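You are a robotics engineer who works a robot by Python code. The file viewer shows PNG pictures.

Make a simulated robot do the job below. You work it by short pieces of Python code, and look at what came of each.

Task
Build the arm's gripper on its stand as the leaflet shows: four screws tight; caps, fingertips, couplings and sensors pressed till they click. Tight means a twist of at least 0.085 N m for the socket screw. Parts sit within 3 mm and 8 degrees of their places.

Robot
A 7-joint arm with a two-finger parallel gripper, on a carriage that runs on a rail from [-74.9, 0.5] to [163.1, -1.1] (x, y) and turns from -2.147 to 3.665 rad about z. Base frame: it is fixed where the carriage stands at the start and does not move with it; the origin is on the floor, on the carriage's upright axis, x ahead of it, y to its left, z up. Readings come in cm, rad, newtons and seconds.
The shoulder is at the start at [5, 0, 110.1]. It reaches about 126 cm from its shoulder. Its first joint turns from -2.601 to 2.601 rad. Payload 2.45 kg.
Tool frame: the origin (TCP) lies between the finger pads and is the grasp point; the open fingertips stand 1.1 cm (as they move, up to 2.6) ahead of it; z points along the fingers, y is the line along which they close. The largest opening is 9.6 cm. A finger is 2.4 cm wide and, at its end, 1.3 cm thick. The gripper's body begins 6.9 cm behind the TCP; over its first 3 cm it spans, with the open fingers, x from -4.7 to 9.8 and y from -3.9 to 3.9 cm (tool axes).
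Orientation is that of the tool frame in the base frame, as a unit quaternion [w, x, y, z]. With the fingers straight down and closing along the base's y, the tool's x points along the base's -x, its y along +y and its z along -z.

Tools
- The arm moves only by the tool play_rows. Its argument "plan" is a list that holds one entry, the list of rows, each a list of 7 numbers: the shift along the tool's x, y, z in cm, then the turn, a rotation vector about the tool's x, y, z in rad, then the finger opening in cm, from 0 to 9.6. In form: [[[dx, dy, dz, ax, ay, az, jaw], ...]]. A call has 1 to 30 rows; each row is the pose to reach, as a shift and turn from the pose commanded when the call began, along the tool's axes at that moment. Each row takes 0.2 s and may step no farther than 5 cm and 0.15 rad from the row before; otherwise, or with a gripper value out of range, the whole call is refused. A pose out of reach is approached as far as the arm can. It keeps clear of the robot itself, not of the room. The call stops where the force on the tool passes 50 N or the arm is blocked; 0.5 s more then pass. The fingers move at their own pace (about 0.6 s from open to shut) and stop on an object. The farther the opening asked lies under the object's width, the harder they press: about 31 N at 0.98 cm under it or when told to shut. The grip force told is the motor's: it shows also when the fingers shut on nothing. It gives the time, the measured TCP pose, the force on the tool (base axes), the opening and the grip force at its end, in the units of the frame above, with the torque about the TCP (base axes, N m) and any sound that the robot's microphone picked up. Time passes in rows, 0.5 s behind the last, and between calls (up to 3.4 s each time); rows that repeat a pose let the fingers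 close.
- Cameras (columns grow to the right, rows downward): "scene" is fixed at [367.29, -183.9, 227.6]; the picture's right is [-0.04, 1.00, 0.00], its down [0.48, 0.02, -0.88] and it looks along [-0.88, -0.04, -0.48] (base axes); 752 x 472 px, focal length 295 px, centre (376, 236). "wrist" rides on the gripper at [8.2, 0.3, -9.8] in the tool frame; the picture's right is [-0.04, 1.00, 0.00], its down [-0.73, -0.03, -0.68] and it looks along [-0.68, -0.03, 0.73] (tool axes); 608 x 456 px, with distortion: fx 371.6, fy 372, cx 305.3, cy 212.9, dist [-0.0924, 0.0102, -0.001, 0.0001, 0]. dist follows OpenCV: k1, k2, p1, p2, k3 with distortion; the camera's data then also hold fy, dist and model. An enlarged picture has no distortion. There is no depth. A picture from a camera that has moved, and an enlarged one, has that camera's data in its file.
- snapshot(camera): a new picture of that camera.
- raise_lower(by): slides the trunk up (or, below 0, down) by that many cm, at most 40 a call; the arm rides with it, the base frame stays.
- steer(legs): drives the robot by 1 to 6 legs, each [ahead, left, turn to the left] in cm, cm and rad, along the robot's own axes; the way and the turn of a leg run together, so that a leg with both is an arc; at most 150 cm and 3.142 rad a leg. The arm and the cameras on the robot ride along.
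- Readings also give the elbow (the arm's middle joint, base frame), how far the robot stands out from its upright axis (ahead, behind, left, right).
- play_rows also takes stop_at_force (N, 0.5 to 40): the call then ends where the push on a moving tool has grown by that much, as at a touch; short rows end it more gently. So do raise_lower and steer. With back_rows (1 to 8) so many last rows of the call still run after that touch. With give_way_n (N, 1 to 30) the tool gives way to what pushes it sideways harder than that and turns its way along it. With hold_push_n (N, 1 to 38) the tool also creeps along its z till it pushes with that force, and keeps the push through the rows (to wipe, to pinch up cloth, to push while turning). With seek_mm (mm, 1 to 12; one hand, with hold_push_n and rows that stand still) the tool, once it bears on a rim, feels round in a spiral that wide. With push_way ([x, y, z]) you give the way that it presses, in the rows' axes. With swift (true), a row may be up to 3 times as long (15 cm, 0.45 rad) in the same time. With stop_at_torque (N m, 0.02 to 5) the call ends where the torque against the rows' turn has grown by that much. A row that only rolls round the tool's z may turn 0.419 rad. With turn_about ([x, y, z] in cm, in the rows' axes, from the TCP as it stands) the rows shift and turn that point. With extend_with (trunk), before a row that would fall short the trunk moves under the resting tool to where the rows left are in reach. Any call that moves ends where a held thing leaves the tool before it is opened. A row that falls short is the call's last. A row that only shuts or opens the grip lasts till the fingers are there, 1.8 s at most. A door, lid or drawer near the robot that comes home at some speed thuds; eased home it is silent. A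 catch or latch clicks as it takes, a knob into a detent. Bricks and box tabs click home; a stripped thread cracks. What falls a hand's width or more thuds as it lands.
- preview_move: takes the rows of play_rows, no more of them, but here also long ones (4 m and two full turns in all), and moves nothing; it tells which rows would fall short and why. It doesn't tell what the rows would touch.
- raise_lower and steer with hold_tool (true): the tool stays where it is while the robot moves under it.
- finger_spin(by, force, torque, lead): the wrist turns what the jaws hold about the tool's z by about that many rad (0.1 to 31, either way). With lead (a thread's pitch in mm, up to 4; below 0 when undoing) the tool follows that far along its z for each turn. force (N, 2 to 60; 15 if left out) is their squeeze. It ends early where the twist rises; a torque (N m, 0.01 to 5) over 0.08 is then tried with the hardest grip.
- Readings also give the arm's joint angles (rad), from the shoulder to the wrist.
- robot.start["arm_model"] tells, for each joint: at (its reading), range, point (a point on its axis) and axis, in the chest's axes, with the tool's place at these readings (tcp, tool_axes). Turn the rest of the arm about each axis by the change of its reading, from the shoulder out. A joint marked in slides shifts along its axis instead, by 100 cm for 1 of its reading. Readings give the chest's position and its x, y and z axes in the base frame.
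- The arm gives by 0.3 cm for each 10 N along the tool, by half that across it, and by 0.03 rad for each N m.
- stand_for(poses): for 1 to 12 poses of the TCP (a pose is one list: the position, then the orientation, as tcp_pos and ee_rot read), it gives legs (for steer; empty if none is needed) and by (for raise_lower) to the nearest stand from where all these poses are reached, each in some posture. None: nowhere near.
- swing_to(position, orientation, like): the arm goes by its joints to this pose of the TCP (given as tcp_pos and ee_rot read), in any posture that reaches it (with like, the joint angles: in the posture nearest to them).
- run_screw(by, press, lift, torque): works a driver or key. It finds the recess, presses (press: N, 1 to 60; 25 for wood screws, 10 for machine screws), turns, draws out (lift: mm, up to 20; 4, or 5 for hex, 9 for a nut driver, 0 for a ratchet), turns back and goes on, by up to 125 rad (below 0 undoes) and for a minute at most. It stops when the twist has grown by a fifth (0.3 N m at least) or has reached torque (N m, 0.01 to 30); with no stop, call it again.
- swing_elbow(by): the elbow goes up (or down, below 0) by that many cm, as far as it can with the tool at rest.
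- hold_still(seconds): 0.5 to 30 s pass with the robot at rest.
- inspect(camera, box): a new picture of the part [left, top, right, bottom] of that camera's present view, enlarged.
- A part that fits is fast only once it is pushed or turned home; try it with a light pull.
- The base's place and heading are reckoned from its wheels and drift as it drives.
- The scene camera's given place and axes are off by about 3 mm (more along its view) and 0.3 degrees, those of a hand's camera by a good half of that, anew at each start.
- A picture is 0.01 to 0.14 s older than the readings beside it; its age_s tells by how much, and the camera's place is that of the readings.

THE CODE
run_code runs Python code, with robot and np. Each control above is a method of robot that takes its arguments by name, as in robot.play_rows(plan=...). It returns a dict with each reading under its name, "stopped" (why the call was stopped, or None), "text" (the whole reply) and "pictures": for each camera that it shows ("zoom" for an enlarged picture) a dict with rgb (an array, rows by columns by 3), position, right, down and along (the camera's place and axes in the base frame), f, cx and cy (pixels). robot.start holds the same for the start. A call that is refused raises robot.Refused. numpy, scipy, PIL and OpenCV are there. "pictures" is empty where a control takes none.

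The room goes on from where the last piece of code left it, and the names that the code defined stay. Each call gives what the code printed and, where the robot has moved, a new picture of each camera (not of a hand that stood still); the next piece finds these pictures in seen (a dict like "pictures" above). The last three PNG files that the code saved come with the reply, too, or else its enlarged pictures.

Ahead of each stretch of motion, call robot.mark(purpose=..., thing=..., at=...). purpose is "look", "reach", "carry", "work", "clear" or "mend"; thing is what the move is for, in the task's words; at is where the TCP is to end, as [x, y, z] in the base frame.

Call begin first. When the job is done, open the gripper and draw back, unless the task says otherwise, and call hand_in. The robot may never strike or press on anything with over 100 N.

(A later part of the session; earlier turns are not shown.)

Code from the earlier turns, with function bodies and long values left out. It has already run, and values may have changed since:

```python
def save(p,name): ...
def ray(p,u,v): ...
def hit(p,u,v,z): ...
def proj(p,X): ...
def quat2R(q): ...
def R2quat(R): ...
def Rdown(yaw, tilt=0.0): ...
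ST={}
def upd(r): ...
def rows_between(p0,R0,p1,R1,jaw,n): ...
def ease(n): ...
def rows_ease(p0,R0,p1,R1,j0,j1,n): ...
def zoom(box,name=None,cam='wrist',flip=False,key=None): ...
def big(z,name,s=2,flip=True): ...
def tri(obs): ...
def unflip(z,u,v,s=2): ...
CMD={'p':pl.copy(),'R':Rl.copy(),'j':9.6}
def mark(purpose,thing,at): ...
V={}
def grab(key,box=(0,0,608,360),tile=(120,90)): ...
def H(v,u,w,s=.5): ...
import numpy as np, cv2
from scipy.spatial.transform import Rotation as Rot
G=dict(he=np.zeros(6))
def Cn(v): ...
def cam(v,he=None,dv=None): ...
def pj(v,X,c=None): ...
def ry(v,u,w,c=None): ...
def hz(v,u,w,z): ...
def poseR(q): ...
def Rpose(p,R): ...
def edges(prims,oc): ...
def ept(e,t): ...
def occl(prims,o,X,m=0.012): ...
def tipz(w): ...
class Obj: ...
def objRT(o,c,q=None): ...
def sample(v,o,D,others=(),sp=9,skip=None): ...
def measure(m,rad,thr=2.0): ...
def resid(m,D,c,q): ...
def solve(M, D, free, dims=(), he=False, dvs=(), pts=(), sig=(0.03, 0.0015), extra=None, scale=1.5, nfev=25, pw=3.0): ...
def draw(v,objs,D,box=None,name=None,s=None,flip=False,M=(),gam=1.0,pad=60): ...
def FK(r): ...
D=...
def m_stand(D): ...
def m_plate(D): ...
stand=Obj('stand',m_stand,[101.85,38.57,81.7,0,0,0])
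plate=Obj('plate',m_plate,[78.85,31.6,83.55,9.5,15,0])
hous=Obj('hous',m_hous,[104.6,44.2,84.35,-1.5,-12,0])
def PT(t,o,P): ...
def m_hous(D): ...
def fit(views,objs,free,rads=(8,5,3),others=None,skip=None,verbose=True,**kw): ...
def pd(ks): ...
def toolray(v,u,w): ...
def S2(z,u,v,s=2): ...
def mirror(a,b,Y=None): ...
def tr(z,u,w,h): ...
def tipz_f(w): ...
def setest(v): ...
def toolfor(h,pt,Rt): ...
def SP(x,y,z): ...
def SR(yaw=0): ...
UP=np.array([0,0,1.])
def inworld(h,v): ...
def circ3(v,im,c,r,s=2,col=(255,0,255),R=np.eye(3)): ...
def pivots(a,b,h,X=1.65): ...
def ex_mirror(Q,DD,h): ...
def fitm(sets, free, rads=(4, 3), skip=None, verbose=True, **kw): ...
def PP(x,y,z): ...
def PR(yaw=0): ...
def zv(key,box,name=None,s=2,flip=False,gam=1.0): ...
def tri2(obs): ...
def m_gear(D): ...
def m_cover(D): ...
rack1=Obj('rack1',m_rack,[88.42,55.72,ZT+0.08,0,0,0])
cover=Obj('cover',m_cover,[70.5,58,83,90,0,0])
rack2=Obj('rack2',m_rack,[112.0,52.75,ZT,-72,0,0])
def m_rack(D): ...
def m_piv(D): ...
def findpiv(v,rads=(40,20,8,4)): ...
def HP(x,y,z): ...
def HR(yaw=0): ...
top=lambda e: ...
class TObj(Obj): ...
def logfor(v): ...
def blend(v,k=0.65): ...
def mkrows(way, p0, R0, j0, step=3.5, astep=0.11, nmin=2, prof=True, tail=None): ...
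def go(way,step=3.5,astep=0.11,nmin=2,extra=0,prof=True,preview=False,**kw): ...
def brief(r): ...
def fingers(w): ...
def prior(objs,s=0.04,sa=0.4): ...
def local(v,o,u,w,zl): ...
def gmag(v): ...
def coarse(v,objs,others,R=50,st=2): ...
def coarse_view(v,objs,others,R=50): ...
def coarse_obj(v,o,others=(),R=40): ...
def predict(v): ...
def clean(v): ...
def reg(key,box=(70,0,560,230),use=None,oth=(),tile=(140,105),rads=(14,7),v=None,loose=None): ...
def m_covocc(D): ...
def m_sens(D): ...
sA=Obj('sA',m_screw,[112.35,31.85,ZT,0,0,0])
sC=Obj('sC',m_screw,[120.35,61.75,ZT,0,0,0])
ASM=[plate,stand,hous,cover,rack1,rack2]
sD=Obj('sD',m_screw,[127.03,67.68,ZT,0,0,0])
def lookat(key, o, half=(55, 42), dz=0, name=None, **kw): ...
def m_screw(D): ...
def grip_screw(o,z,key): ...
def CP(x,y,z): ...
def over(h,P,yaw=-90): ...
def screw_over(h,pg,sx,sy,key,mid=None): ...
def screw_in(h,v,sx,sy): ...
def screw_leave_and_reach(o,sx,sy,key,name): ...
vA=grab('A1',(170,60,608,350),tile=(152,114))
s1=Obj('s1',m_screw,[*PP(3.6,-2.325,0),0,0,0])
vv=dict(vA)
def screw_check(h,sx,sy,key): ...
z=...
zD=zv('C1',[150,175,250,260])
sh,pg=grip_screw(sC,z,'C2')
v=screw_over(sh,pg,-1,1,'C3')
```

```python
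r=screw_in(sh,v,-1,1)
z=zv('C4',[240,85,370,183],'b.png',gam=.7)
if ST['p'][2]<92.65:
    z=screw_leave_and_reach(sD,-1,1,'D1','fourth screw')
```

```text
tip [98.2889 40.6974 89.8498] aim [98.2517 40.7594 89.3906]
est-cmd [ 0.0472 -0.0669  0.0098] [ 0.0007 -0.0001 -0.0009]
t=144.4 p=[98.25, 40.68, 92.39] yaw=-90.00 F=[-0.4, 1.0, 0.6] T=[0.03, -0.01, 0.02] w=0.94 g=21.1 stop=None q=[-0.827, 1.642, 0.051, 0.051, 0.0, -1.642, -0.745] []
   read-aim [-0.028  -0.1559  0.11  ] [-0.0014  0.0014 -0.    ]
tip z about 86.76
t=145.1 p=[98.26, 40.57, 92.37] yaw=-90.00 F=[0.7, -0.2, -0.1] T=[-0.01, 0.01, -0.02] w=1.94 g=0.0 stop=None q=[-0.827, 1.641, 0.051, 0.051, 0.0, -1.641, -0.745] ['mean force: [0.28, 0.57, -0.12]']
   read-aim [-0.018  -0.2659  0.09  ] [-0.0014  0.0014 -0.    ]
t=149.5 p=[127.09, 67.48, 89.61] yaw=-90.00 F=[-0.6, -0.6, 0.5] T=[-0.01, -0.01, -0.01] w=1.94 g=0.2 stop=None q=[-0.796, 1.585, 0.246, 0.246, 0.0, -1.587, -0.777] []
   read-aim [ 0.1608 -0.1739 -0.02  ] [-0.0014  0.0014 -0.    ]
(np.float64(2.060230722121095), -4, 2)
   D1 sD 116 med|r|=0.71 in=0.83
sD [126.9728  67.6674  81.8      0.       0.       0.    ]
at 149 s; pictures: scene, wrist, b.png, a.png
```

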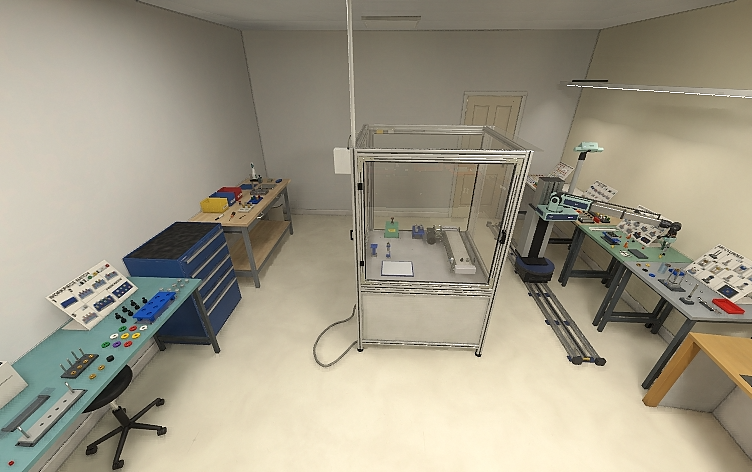

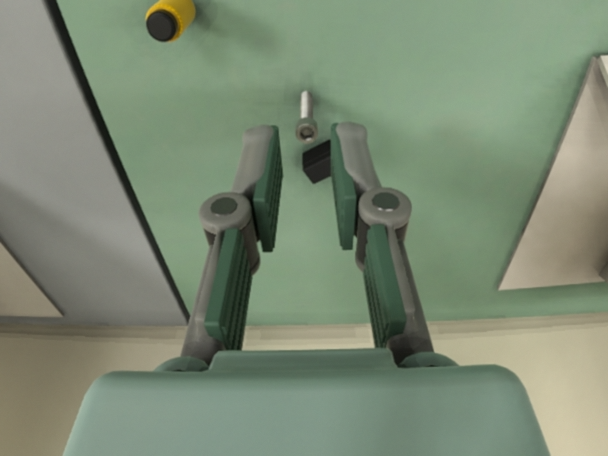

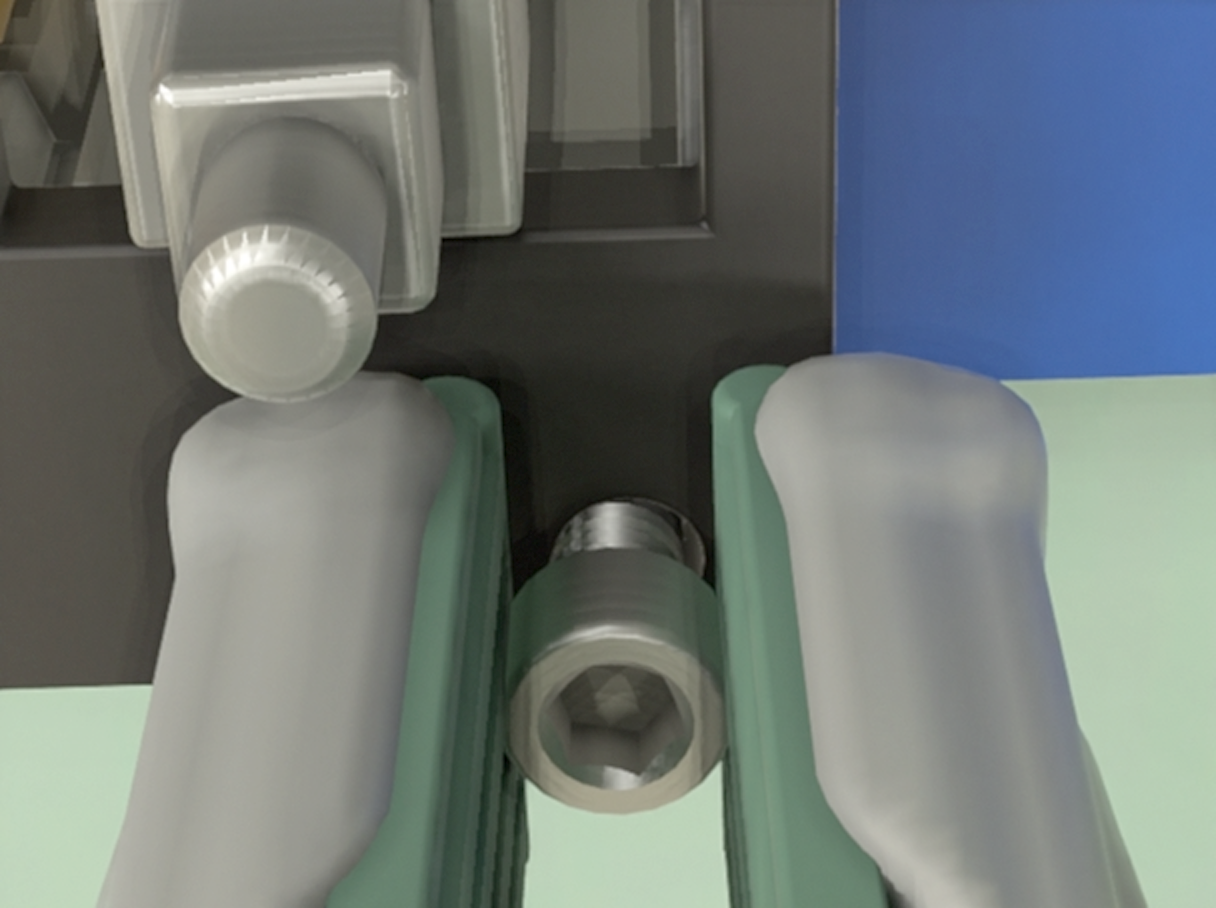

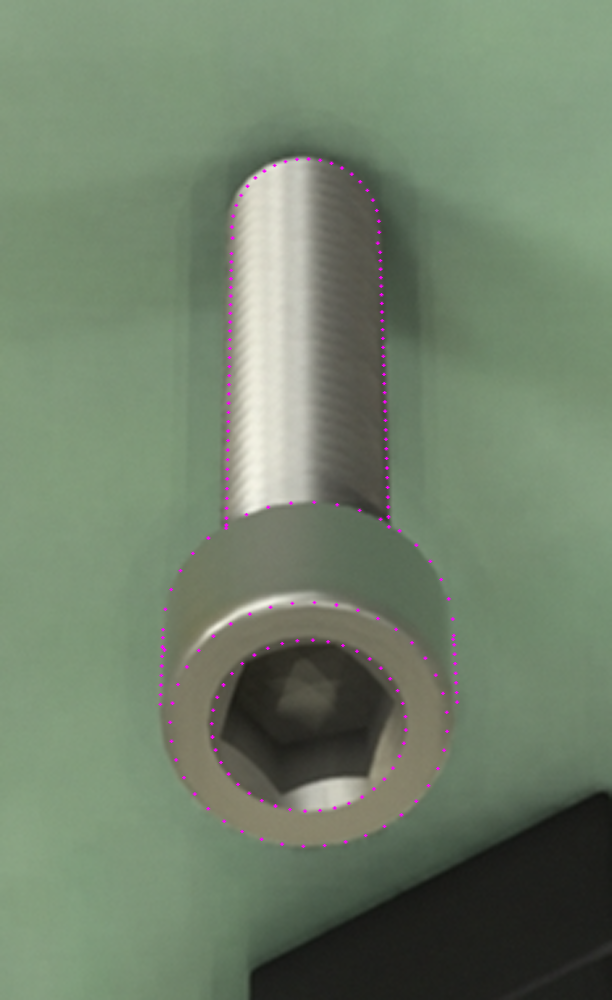

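```python
zblk2=zv('D1',[280,125,360,195],'b.png',gam=.5)
zz=V['ZC4'][0]
for uv in [(760,366),(455,377)]:
    o,d=tr(*S2(zz,*uv),G['he']); print('pad corner',o+d*(1.2-o[0])/d[0])
sh,pg=grip_screw(sD,z,'D2')
def screw_over(h,pg,sx,sy,key,yaw=-90):
    pt,Rt=over(h,CP(sx*3.6,sy*2.325,0),yaw); 
    mark('carry','screw',pt-UP*2.6)
    a=pg+UP*5.0; b=pt+UP*3.2; d=(a-b)*[1,1,0]; d/=np.linalg.norm(d)
    r=go([(a,CMD['R'],None,2.2),(np.array([*((a+b)/2)[:2],b[2]]),Rt),(b+d*1.0,Rt),(pt+UP*1.4,Rt,None,0.9),(pt+UP*0.45,Rt,None,0.3)],step=3.0)
    return screw_check(h,sx,sy,key)
v=screw_over(sh,pg,1,1,'D3',yaw=-78)
```

```text
pad corner [1.2    0.6281 2.7081]
pad corner [ 1.2    -0.6366  2.7118]
est-cmd [ 0.0698 -0.0215  0.0029] [-0.0013 -0.0008  0.0004]
t=151.0 p=[127.0, 67.55, 87.5] yaw=-90.00 F=[-0.8, 0.0, -0.2] T=[-0.01, 0.02, 0.0] w=1.94 g=0.2 stop=None q=[-0.798, 1.56, 0.246, 0.246, 0.0, -1.562, -0.775] []
   read-aim [ 0.0272 -0.1174  0.07  ] [-0.0014  0.0014 -0.    ]
t=152.2 p=[127.0, 67.56, 87.49] yaw=-90.00 F=[-0.1, -0.2, 0.6] T=[0.01, -0.01, -0.02] w=0.95 g=20.4 stop=None q=[-0.798, 1.56, 0.246, 0.246, 0.0, -1.562, -0.775] ['mean force: [0.08, -0.05, 0.02]']
   read-aim [ 0.0272 -0.1074  0.06  ] [-0.0014  0.0014 -0.    ]
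(np.float64(2.3452999624630304), 0, -4)
   D2 sDH 123 med|r|=0.57 in=0.85
sDH [  0.0422  -0.0116   5.63   -90.     180.       0.    ]
t=156.5 p=[105.36, 40.52, 95.44] yaw=-78.07 F=[0.0, -0.3, -0.4] T=[-0.03, 0.01, -0.01] w=0.95 g=20.8 stop=None q=[-0.738, 1.686, 0.077, 0.077, 0.007, -1.688, -1.042] []
   read-aim [-0.0643 -0.2084 -0.03  ] [ 0.0019  0.0087 -0.0012]
D3 8 tiles (902, 1931, 3) 11.1 s
  coarse (np.float64(2.408826766349118), 2, -6)
  D3/plate n=195 med=0.21; D3/hous n=251 med=0.76; D3/stand n=5 med=1.03; D3/cover n=417 med=0.56
plate [101.8773  38.4331  86.8026  -0.2972   0.       0.    ]
hous [101.8773  38.4063  88.8121  -0.3466   0.       0.    ]
cover [101.8226  38.3958  89.39    -0.2875   0.       0.    ]
  dv [ 0.0219  0.1175  0.0427 -0.0004 -0.0007 -0.0005] tcp [105.3859  40.7345  95.4685] vis-read [0.0259 0.2145 0.0285]
   D3 sDH 113 med|r|=0.84 in=0.77
sDH [  0.0657  -0.035    5.63   -90.     179.6604   0.3955]
tip [105.4012  40.7007  89.8381  11.9745  -0.0394  -0.1203] hole [105.4342  40.7027  89.39  ] plate hole [105.4893  40.7394  86.8026]
at 156 s; pictures: scene, wrist, b.png, a.png
```

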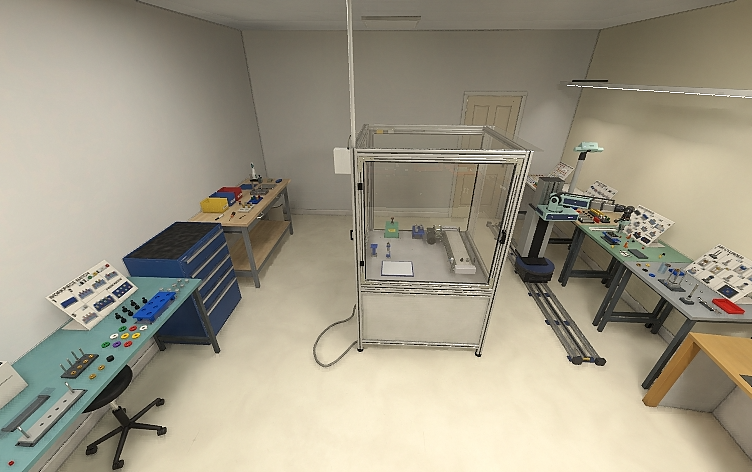

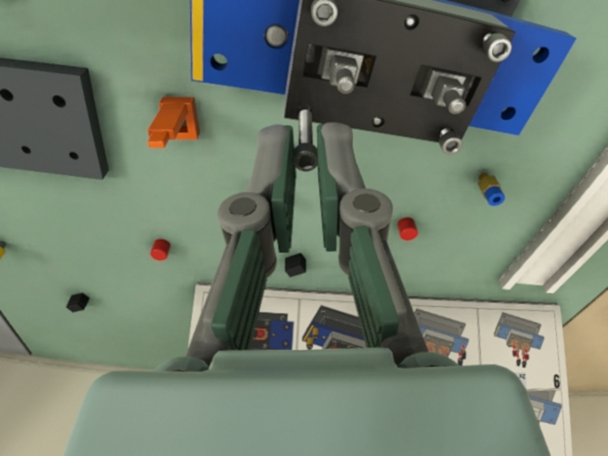

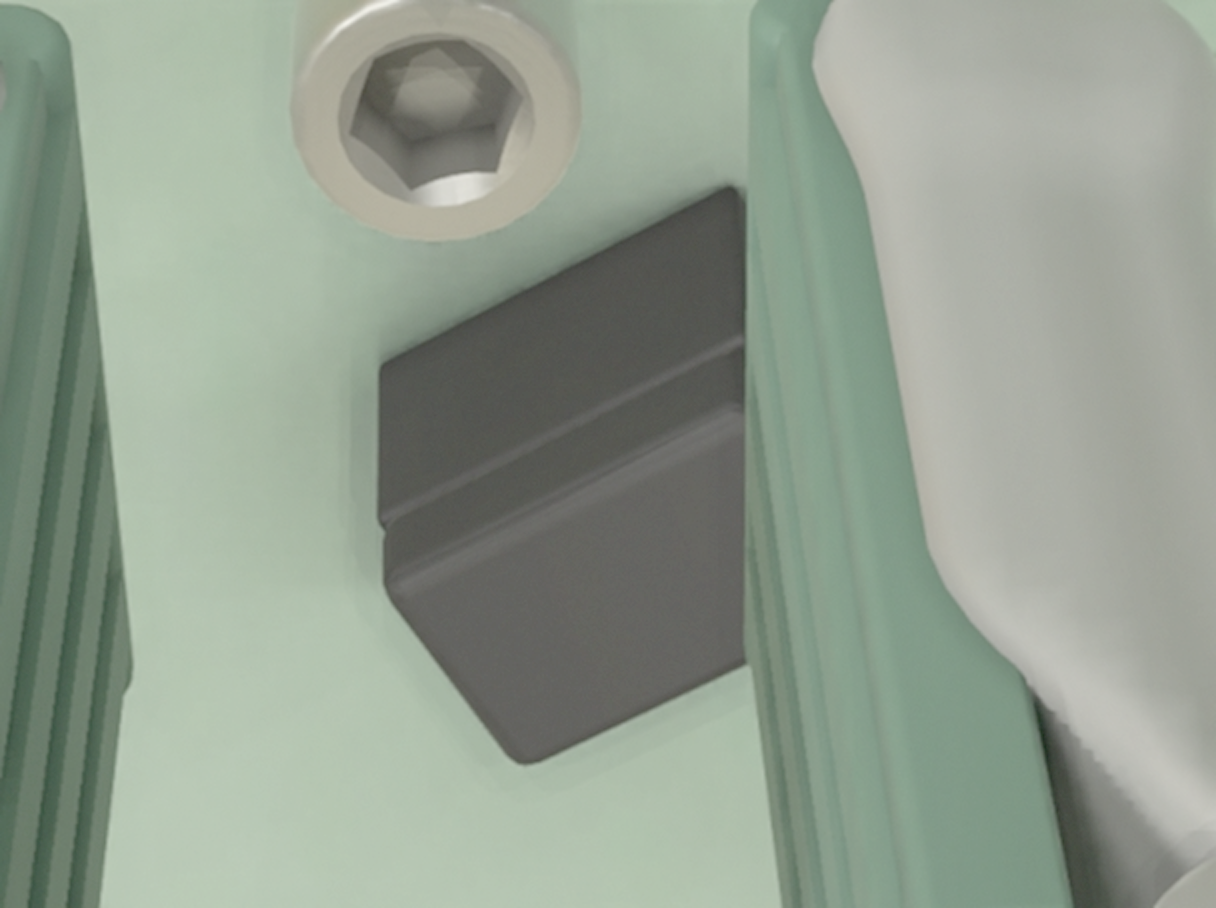

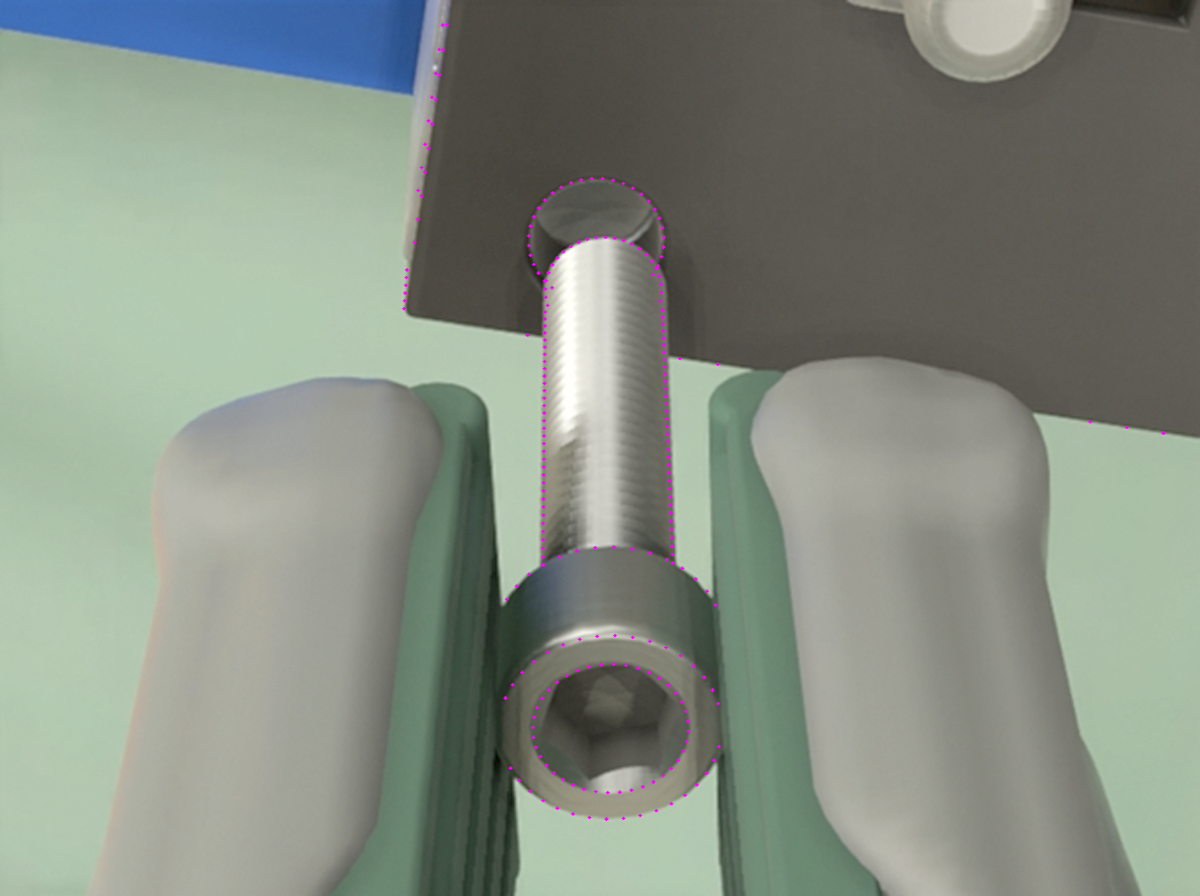

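```python
G['tipz']=lambda w: 0.15+float(np.interp(w,[0,1,2,3.37,4.5,5.8,6.84,8,9,9.6],[2.58,2.6,2.6,2.57,2.47,2.3,2.09,1.75,1.36,1.07]))
def screw_in(h,v,sx,sy,yaw=-90):
    P=0.7*CP(sx*3.6,sy*2.325,0)+0.3*HP(sx*3.6,sy*2.325,0.58); print('tip',inworld(h,v)[:3],'aim',P)
    blend(v,0.9)
    pt,Rt=over(h,P,yaw); p2,_=over(h,[*(0.5*HP(sx*3.6,sy*2.325,0)+0.5*PP(sx*3.6,sy*2.325,0))[:2],86.8],yaw)
    r=go([(pt+UP*0.25,Rt,None,0.1),(pt-UP*0.3,Rt,None,0.15),(p2+UP*1.2,Rt,None,0.35),(p2-UP*0.15,Rt,None,0.3)],prof=False,stop_at_force=5)
    print('tip z about',ST['p'][2]-h.q[2]); return r
r=screw_in(sh,v,1,1,-78)
z=zv('D4',[240,85,370,183],'a.png',gam=.7)
v=reg('D4',oth=[sh],box=(130,0,560,220),use=[plate,hous,stand,cover],loose=[plate,hous,cover],tile=(160,120))
print(inworld(sh,v),PP(3.6,2.325,0))
M,sd=fit([v],[rack1,rack2],{rack1:[0,1],rack2:[0,1]},rads=(8,4),others=[Obj('covo',m_covocc,cover.q.copy())]); print(HP(2.5,0,-1.2),HP(-2.5,0,-1.2))
```

```text
tip [105.4012  40.7007  89.8381] aim [105.4514  40.7047  89.3906]
est-cmd [-0.0383  0.0061 -0.0015] [ 0.0041  0.0058 -0.0004]
t=159.7 p=[105.32, 40.6, 92.35] yaw=-78.07 F=[1.4, 0.8, 1.5] T=[0.06, -0.04, 0.04] w=0.95 g=20.9 stop=None q=[-0.744, 1.635, 0.075, 0.075, -0.005, -1.635, -1.038] []
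   read-aim [-0.1224 -0.1814  0.07  ] [-0.0038 -0.0047 -0.0012]
tip z about 86.72
D4 6 tiles (910, 1764, 3) 9.8 s
  coarse (np.float64(2.4150755517994837), 10, -6)
  D4/plate n=207 med=0.26; D4/hous n=317 med=0.84; D4/stand n=8 med=0.38; D4/cover n=460 med=0.63
plate [101.8923  38.4299  86.8026  -0.2833   0.       0.    ]
hous [101.8916  38.4092  88.8121  -0.2736   0.       0.    ]
cover [101.83    38.3946  89.39    -0.2746   0.       0.    ]
  dv [ 0.0708  0.0769 -0.0436 -0.0017 -0.0006  0.0001] tcp [105.4609  40.8358  92.3505] vis-read [0.1409 0.2358 0.0005]
[105.5318  40.7546  86.7211  11.9599  -0.6295  -0.574 ] [105.5038  40.737   86.8026]
   D4 rack1 226 med|r|=0.66 in=0.74
   D4 rack2 156 med|r|=1.12 in=0.57
rack1 [104.1811  38.4268  87.612    0.2      0.       0.    ]
rack2 [ 99.438  38.487  87.612 180.2     0.      0.   ]
[104.3916  38.3973  87.6121] [99.3916 38.4212 87.6121]
at 160 s; pictures: scene, wrist, a.png
```

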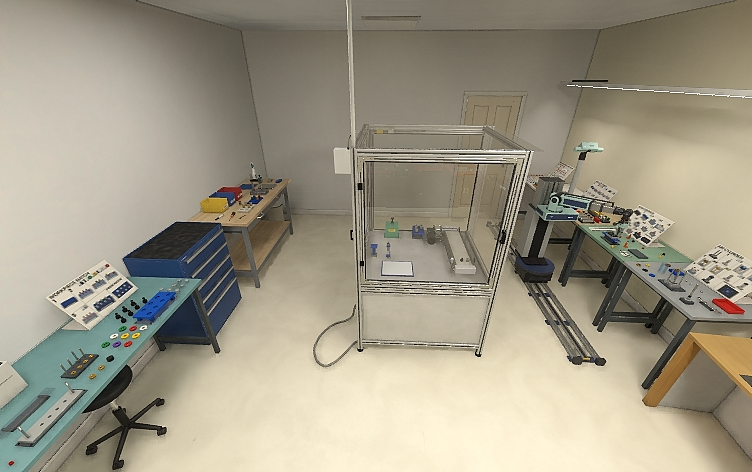

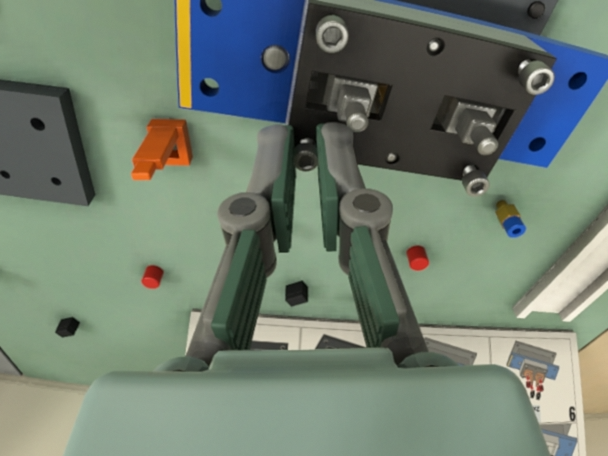

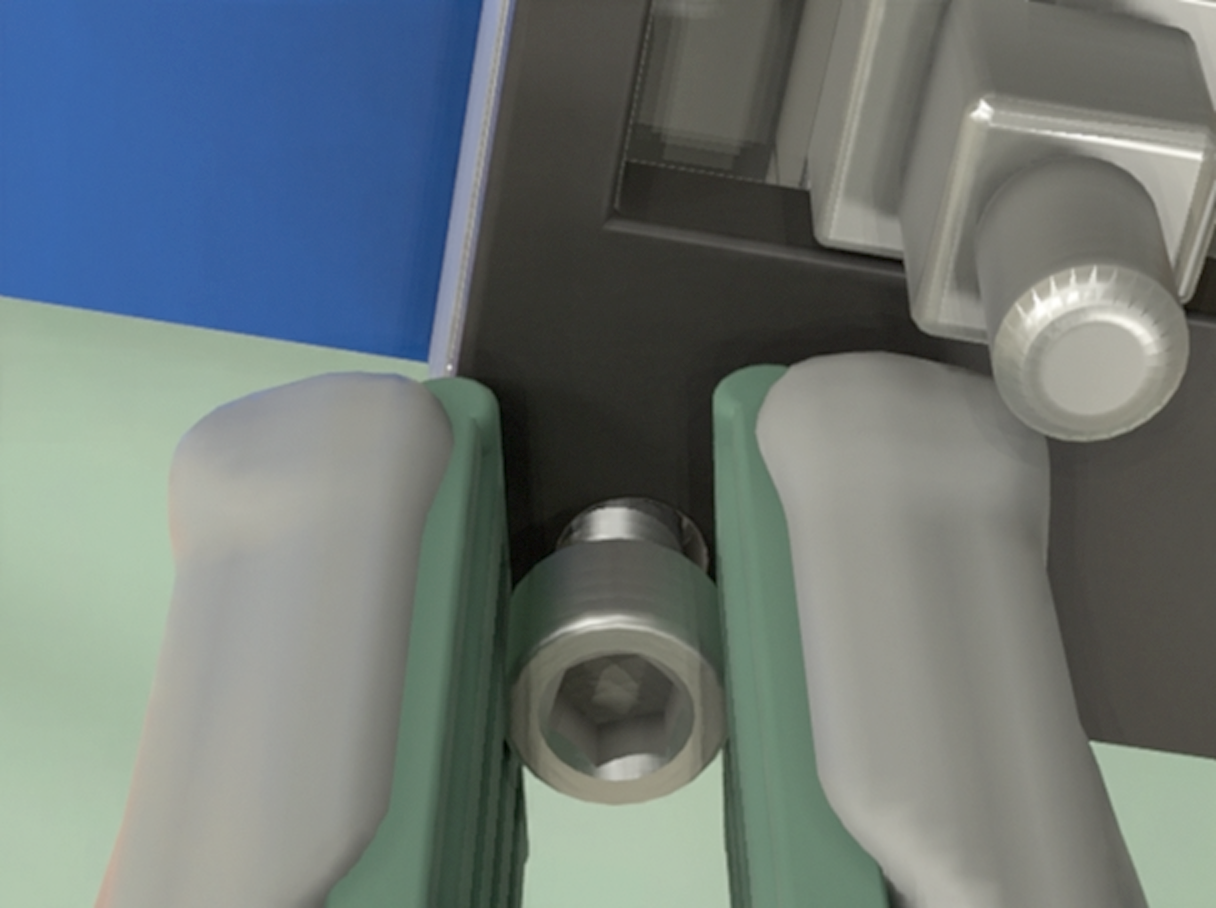

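```python
def play_abs(seq,quiet=False,**kw):
    p0,R0=CMD['p'],CMD['R']
    rows=[[float(x) for x in [*(R0.T@(np.array(p)-p0)),*Rot.from_matrix(R0.T@R).as_rotvec(),j]] for p,R,j in seq]
    r=upd(robot.play_rows(plan=[rows],**kw))
    if not quiet or r['stopped']: brief(r)
    CMD['j']=seq[-1][2]
    if r['stopped'] is None: CMD['p']=np.array(seq[-1][0],float); CMD['R']=seq[-1][1].copy()
    else:
        yaw=np.degrees(np.arctan2(ST['R'][1,0],ST['R'][0,0])); CMD['R']=Rdown(yaw); CMD['p']=np.array(seq[0][0],float)
    return r
JO,JC=1.7,0.35
def turn_rows(P,y0,y1,j,n=4,dz=0.025): return [(P-UP*dz*(i+1)/n,Rdown(y0+(y1-y0)*(i+1)/n),j) for i in range(n)]
def stroke(P,y0,y1,jc=JC,dz=0.025,lastclose=True):
    # starts shut at the end of a turn: open, go back, shut, turn
    s=[(P-UP*dz,Rdown(y1),JO)]+[(P,Rdown(y1+(y0-y1)*(i+1)/4),JO) for i in range(4)]+[(P,Rdown(y0),JO),(P,Rdown(y0),jc)]
    return s+turn_rows(P,y0,y1,jc,dz=dz)
def strokes(P,y0,y1,n,jc=JC):
    while n>0:
        k=min(2,n); s=[]
        for i in range(k):
            s+=stroke(P,y0,y1,jc)
            if i<k-1: s.append(s[-1])
        r=play_abs(s); n-=k
        if r['stopped']: break
    return r
CMD['p']=np.array([105.44,40.81,92.30])
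AX=PP(3.6,2.325,0); P=np.array([AX[0],AX[1],92.33]); Y0,Y1=282,199
mark('work','screw, far right',P)
off=CMD['R'].T@(CMD['p']-P)*[1,1,0]
seq=[(np.array([P[0],P[1],92.29-0.006*i])+Rdown(Y0+(Y1-Y0)*(i+1)/5)@off,Rdown(Y0+(Y1-Y0)*(i+1)/5),0.25) for i in range(5)]
r=play_abs(seq)
z0=zv('T0',[255,110,355,185],'a.png',gam=.7)
r=strokes(P,Y0,Y1,2)
z1_=zv('T1',[255,110,355,185],'b.png',gam=.7)
```

```text
t=161.2 p=[105.57, 40.57, 92.38] yaw=-161.24 F=[-1.6, -0.3, 3.1] T=[0.0, 0.07, 0.02] w=0.95 g=21.4 stop=None q=[-0.74, 1.634, 0.077, 0.075, -0.003, -1.637, 0.41] []
t=168.4 p=[105.55, 40.55, 92.33] yaw=-161.00 F=[0.4, 3.3, -0.2] T=[0.0, 0.01, 0.01] w=1.01 g=21.6 stop=None q=[-0.74, 1.634, 0.075, 0.075, -0.002, -1.634, 0.407] []
at 168 s; pictures: scene, wrist, a.png, b.png
```

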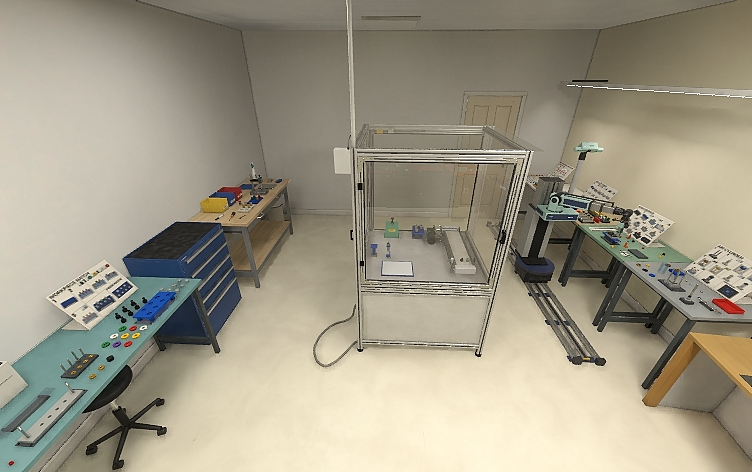

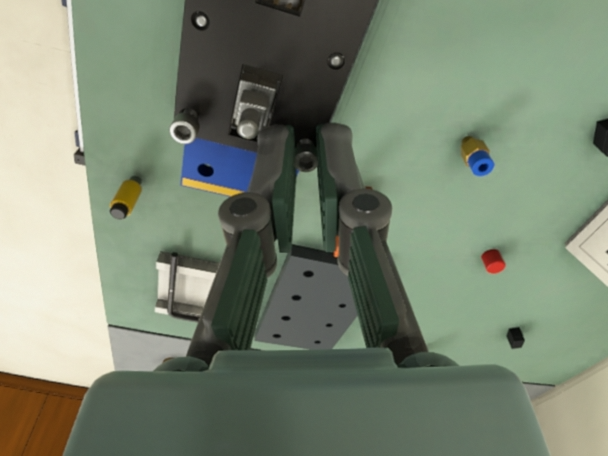

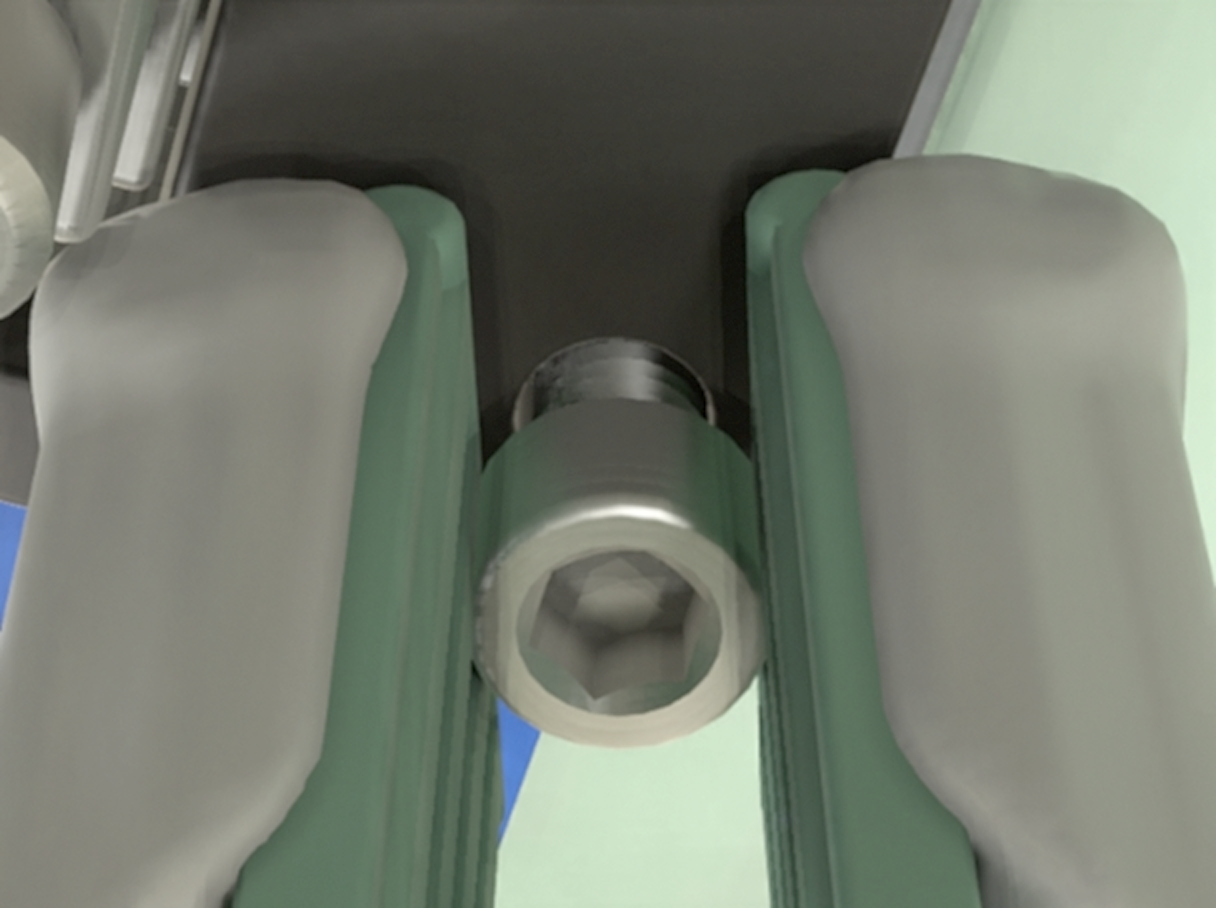

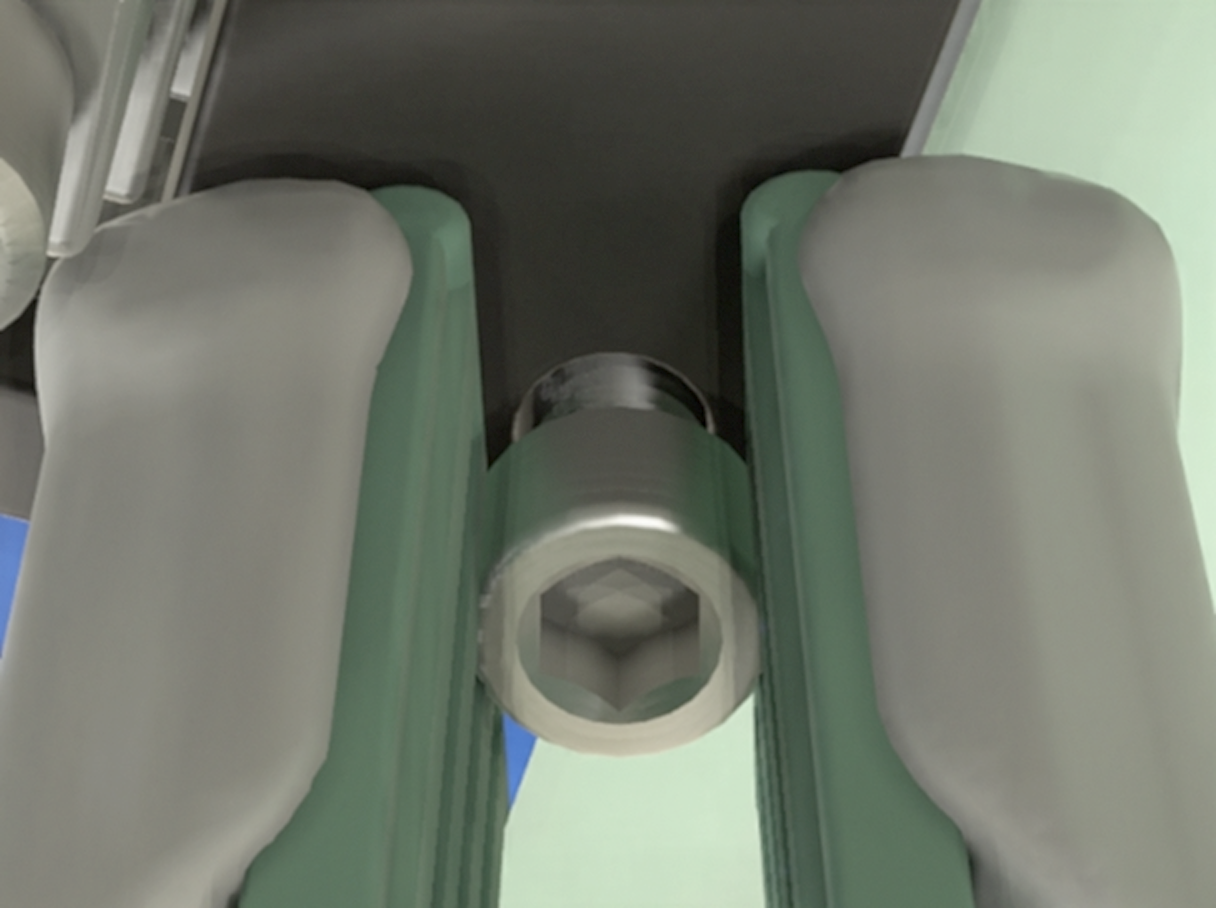

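```python
def gauge(key,sx,sy,name='a.png',z0=86.6):
    v=reg(key,box=(150,0,460,210),use=[plate,hous,stand,cover],loose=[],tile=(160,120),rads=(10,5))
    z=zv(key,[255,110,355,185])
    A=PP(sx*3.6,sy*2.325,0); s=Obj('s',m_screw,[A[0],A[1],z0,0,0,0]); best=None
    gx,gy=gmag(z)
    for zz in np.arange(86.1,86.9,0.02):
        s.q[2]=zz; m=sample(z,s,D,ASM,sp=8); U=m['u'].round().astype(int); sc=np.sqrt(np.linalg.norm(gx[U[:,1],U[:,0]]*m['N'][:,:1]+gy[U[:,1],U[:,0]]*m['N'][:,1:],axis=1)).mean()
        if best is None or sc>best[0]: best=(sc,zz)
    s.q[2]=best[1]
    fit([z],[s],{s:[0,1,2]},rads=(8,4),others=ASM,extra=lambda Q,DD,h:(Q[s][:2]-A[:2])/0.004,verbose=False)
    c=cam(z); print('gap under head',s.q[2]+D['ssl']-cover.q[2],'axis-TCP',s.q[:2]-c[2][:2],'TCP z',c[2][2],'cmd',CMD['p'])
    draw(z,[s,cover],D,name=name,box=(0,0,999,999),gam=.7); clean(v); return s,z
s,z=gauge('T1',1,1,'a.png')
P=P+[0,0.03,0]
r=strokes(P,Y0,Y1,10)
s,z=gauge('T2',1,1,'b.png')
```

```text
T1 6 tiles (838, 1258, 3) 10.2 s
  coarse (np.float64(2.2727330597021576), -4, 2)
  T1/plate n=38 med=0.26; T1/stand n=36 med=0.63; T1/cover n=257 med=0.60
  dv [-0.1507  0.0743 -0.1044 -0.0015 -0.0006  0.002 ] tcp [105.541   40.7857  92.2744] vis-read [-0.009   0.2357 -0.0556]
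gap under head 0.46144275315359096 axis-TCP [-0.0376 -0.0468] TCP z 92.2743594220175 cmd [105.5038  40.737   92.305 ]
t=175.7 p=[105.44, 40.66, 92.27] yaw=-161.00 F=[0.0, -0.2, 0.7] T=[-0.01, -0.01, -0.02] w=1.0 g=20.9 stop=None q=[-0.74, 1.634, 0.075, 0.075, -0.002, -1.634, 0.407] []
t=182.7 p=[105.46, 40.51, 92.29] yaw=-161.00 F=[-2.3, 0.3, 0.5] T=[0.01, 0.01, 0.03] w=0.99 g=20.7 stop=None q=[-0.74, 1.635, 0.075, 0.075, -0.003, -1.632, 0.407] []
t=190.1 p=[105.47, 40.52, 92.33] yaw=-161.24 F=[0.0, -0.3, 2.3] T=[-0.01, 0.04, -0.01] w=0.95 g=17.8 stop=None q=[-0.742, 1.635, 0.075, 0.075, -0.005, -1.637, 0.412] []
t=197.5 p=[105.48, 40.53, 92.24] yaw=-160.77 F=[-0.2, -0.2, -0.2] T=[0.02, 0.03, 0.0] w=1.0 g=22.0 stop=None q=[-0.742, 1.634, 0.075, 0.075, -0.005, -1.635, 0.405] []
t=204.8 p=[105.51, 40.52, 92.25] yaw=-161.13 F=[0.8, -0.1, 0.6] T=[-0.02, 0.0, -0.01] w=0.96 g=20.4 stop=None q=[-0.74, 1.634, 0.075, 0.075, -0.005, -1.634, 0.408] []
T2 6 tiles (838, 1258, 3) 11.3 s
  coarse (np.float64(2.000888701965375), -6, 0)
  T2/plate n=41 med=1.89; T2/stand n=36 med=1.27; T2/cover n=251 med=0.89
  dv [-0.2578  0.0929 -0.1027 -0.0027 -0.0028  0.0048] tcp [105.4723  40.8167  92.2767] vis-read [-0.0377  0.2967  0.0267]
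gap under head 0.1570771833821425 axis-TCP [ 0.0308 -0.0778] TCP z 92.27671180478487 cmd [105.5038  40.767   92.305 ]
at 205 s; pictures: scene, wrist, a.png, b.png
```

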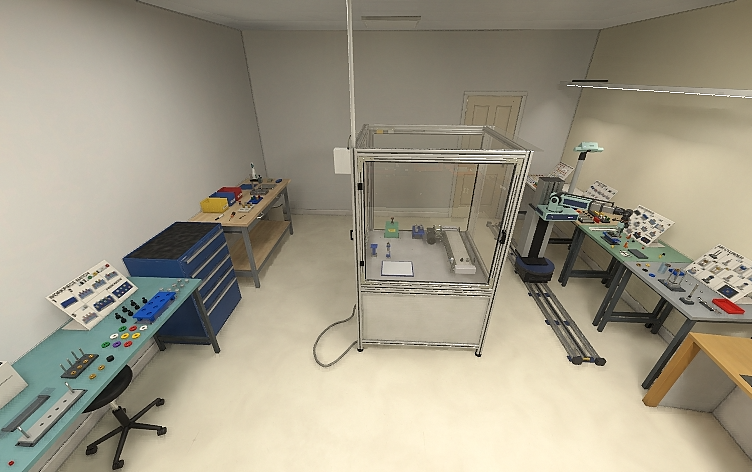

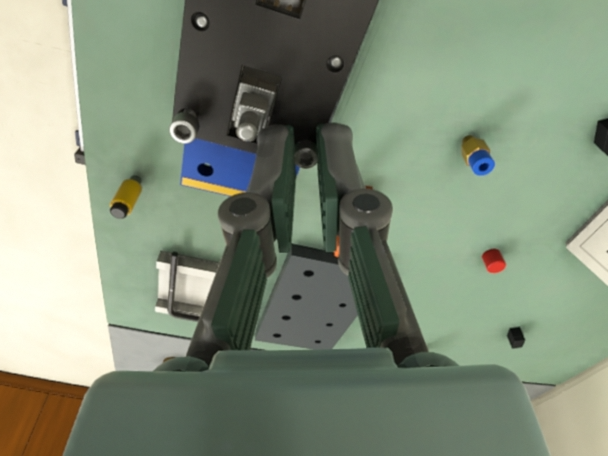

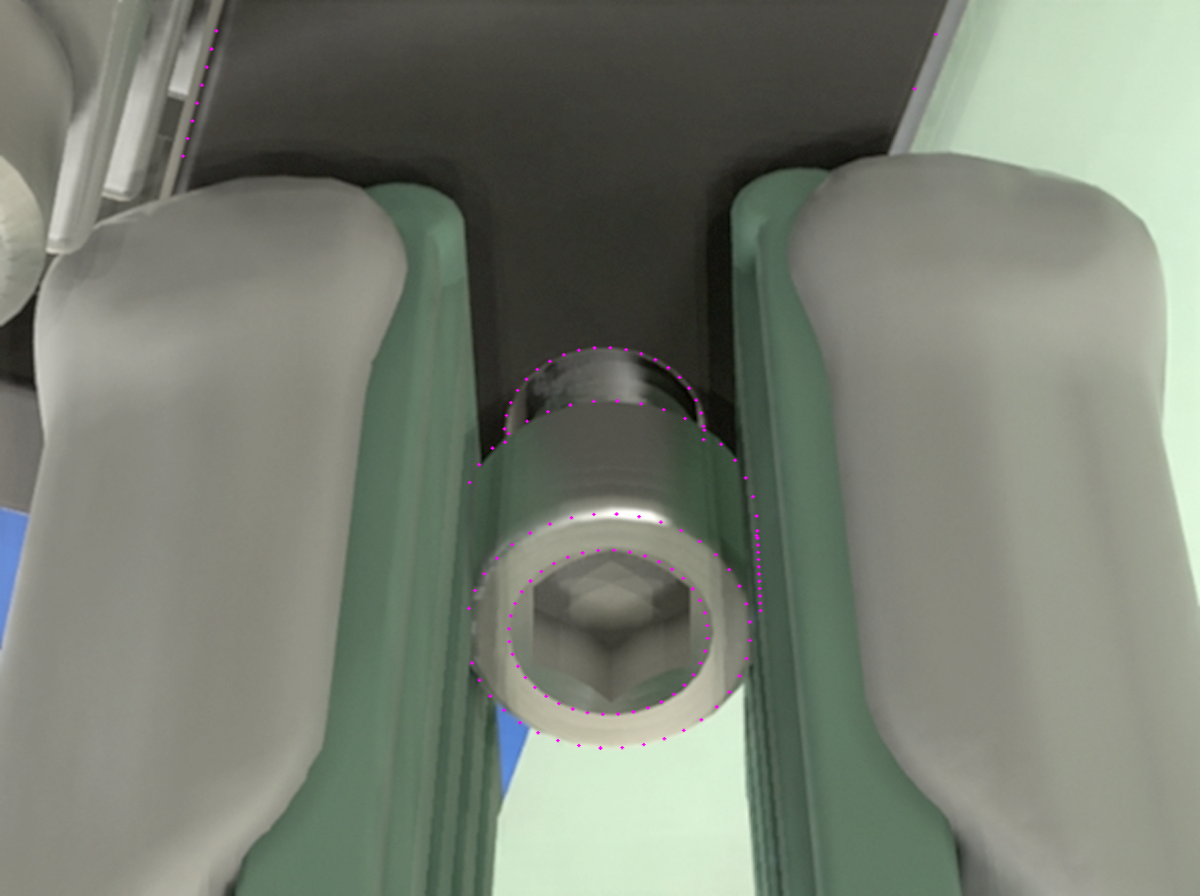

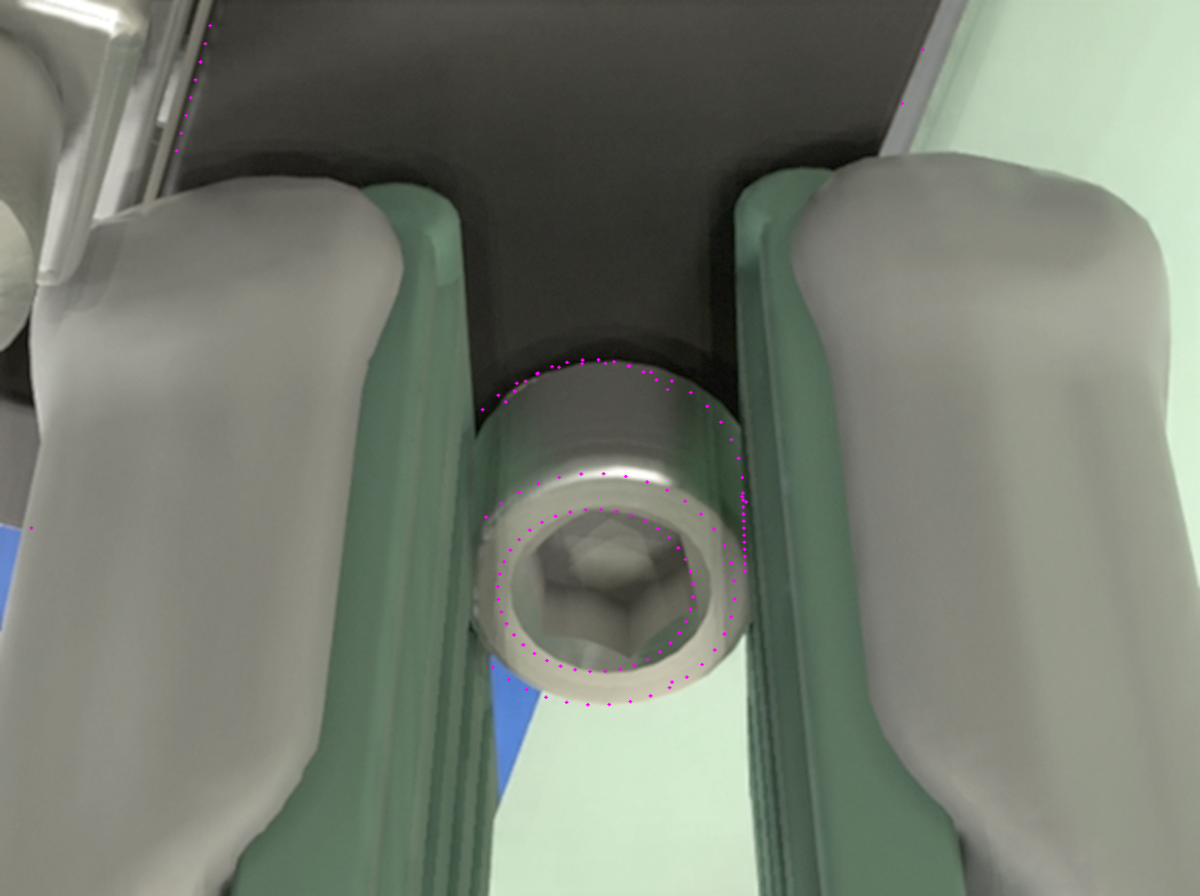

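```python
P=P+[0,-0.01,0.04]
r=strokes(P,Y0,Y1,6)
def tstroke(P,y0,y1,tq=0.1,jc=0.0,n=6,back=True):
    yc=np.degrees(np.arctan2(CMD['R'][1,0],CMD['R'][0,0]))%360
    yc=yc+360*round(((y0+y1)/2-yc)/360)
    if back:
        k=max(1,int(np.ceil(abs(y0-yc)/23)))
        s=[(CMD['p'].copy(),CMD['R'].copy(),JO)]+[(P,Rdown(yc+(y0-yc)*(i+1)/k),JO) for i in range(k)]+[(P,Rdown(y0),JO),(P,Rdown(y0),jc)]
        r=play_abs(s,quiet=True); t0=r['wrist_torque'][2]
    return play_abs(turn_rows(P,y0,y1,jc,n=n),stop_at_torque=tq)
for i in range(6):
    r=tstroke(P,Y0,Y1)
    if r['stopped']: break
print(r['text'])
z=zv('T3',[255,110,355,185],'a.png',gam=.7)
```

```text
t=211.6 p=[105.48, 40.53, 92.3] yaw=-161.00 F=[0.5, 0.3, 0.0] T=[0.0, 0.0, 0.02] w=1.01 g=17.4 stop=None q=[-0.742, 1.635, 0.075, 0.075, -0.005, -1.637, 0.407] []
t=219.1 p=[105.43, 40.51, 92.34] yaw=-161.00 F=[0.3, 1.4, 1.3] T=[-0.02, 0.0, -0.01] w=1.01 g=20.6 stop=None q=[-0.742, 1.635, 0.075, 0.075, -0.003, -1.635, 0.408] []
t=225.9 p=[105.41, 40.48, 92.34] yaw=-160.66 F=[-2.1, 0.3, -0.2] T=[-0.02, 0.1, 0.03] w=0.87 g=14.6 stop=None q=[-0.74, 1.635, 0.075, 0.075, -0.002, -1.635, 0.403] []
t=230.5 p=[105.45, 40.5, 92.32] yaw=-160.77 F=[-1.1, 0.9, 0.6] T=[0.02, 0.01, 0.0] w=0.97 g=30.6 stop=None q=[-0.74, 1.635, 0.075, 0.075, 0.0, -1.634, 0.405] []
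t=234.9 p=[105.44, 40.51, 92.31] yaw=-160.89 F=[-0.8, 0.7, 0.4] T=[-0.02, -0.04, 0.01] w=0.87 g=31.7 stop=None q=[-0.742, 1.635, 0.075, 0.075, -0.005, -1.632, 0.407] []
t=239.3 p=[105.5, 40.64, 92.39] yaw=-160.66 F=[-1.9, 0.1, -1.1] T=[-0.02, 0.04, 0.1] w=0.88 g=30.8 stop=None q=[-0.74, 1.635, 0.075, 0.075, 0.0, -1.637, 0.4] []
t=243.4 p=[105.51, 40.62, 92.4] yaw=-114.08 F=[-1.6, 1.1, 0.9] T=[0.01, 0.04, -0.16] w=0.91 g=30.9 stop=stopped in row 5: the torque grew by the amount asked; the commanded pose is now the measured one q=[-0.74, 1.635, 0.075, 0.075, 0.0, -1.635, -0.412] []
time_s: 243.4
tcp_pos: [105.51, 40.62, 92.4]
ee_rot: [0.0, -0.544, 0.839, 0.0]
force: [-1.6, 1.1, 0.9]
wrist_torque: [0.01, 0.04, -0.16]
gripper_width: 0.91
grip_force: 30.9
joint angles: [-0.74, 1.635, 0.075, 0.075, 0.0, -1.635, -0.412]
elbow: [98.45, 33.73, 113.17]
joints allow a turn about the tool's z of: [3.316, -2.443]
trunk travel left (down, up): [-60.6, 10.4]
robot x, y, heading: [55.15, -0.6, -0.006]
stands out: [128.8, 151.3, 46.3, 21.9]
chest position: [55.48, -0.42, 110.1]
chest axes: [[1.0, -0.0015, 0.0], [0.0015, 1.0, 0.0], [0.0, 0.0, 1.0]]
stopped in row 5: the torque grew by the amount asked; the commanded pose is now the measured one
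at 243 s; pictures: scene, wrist, a.png
```

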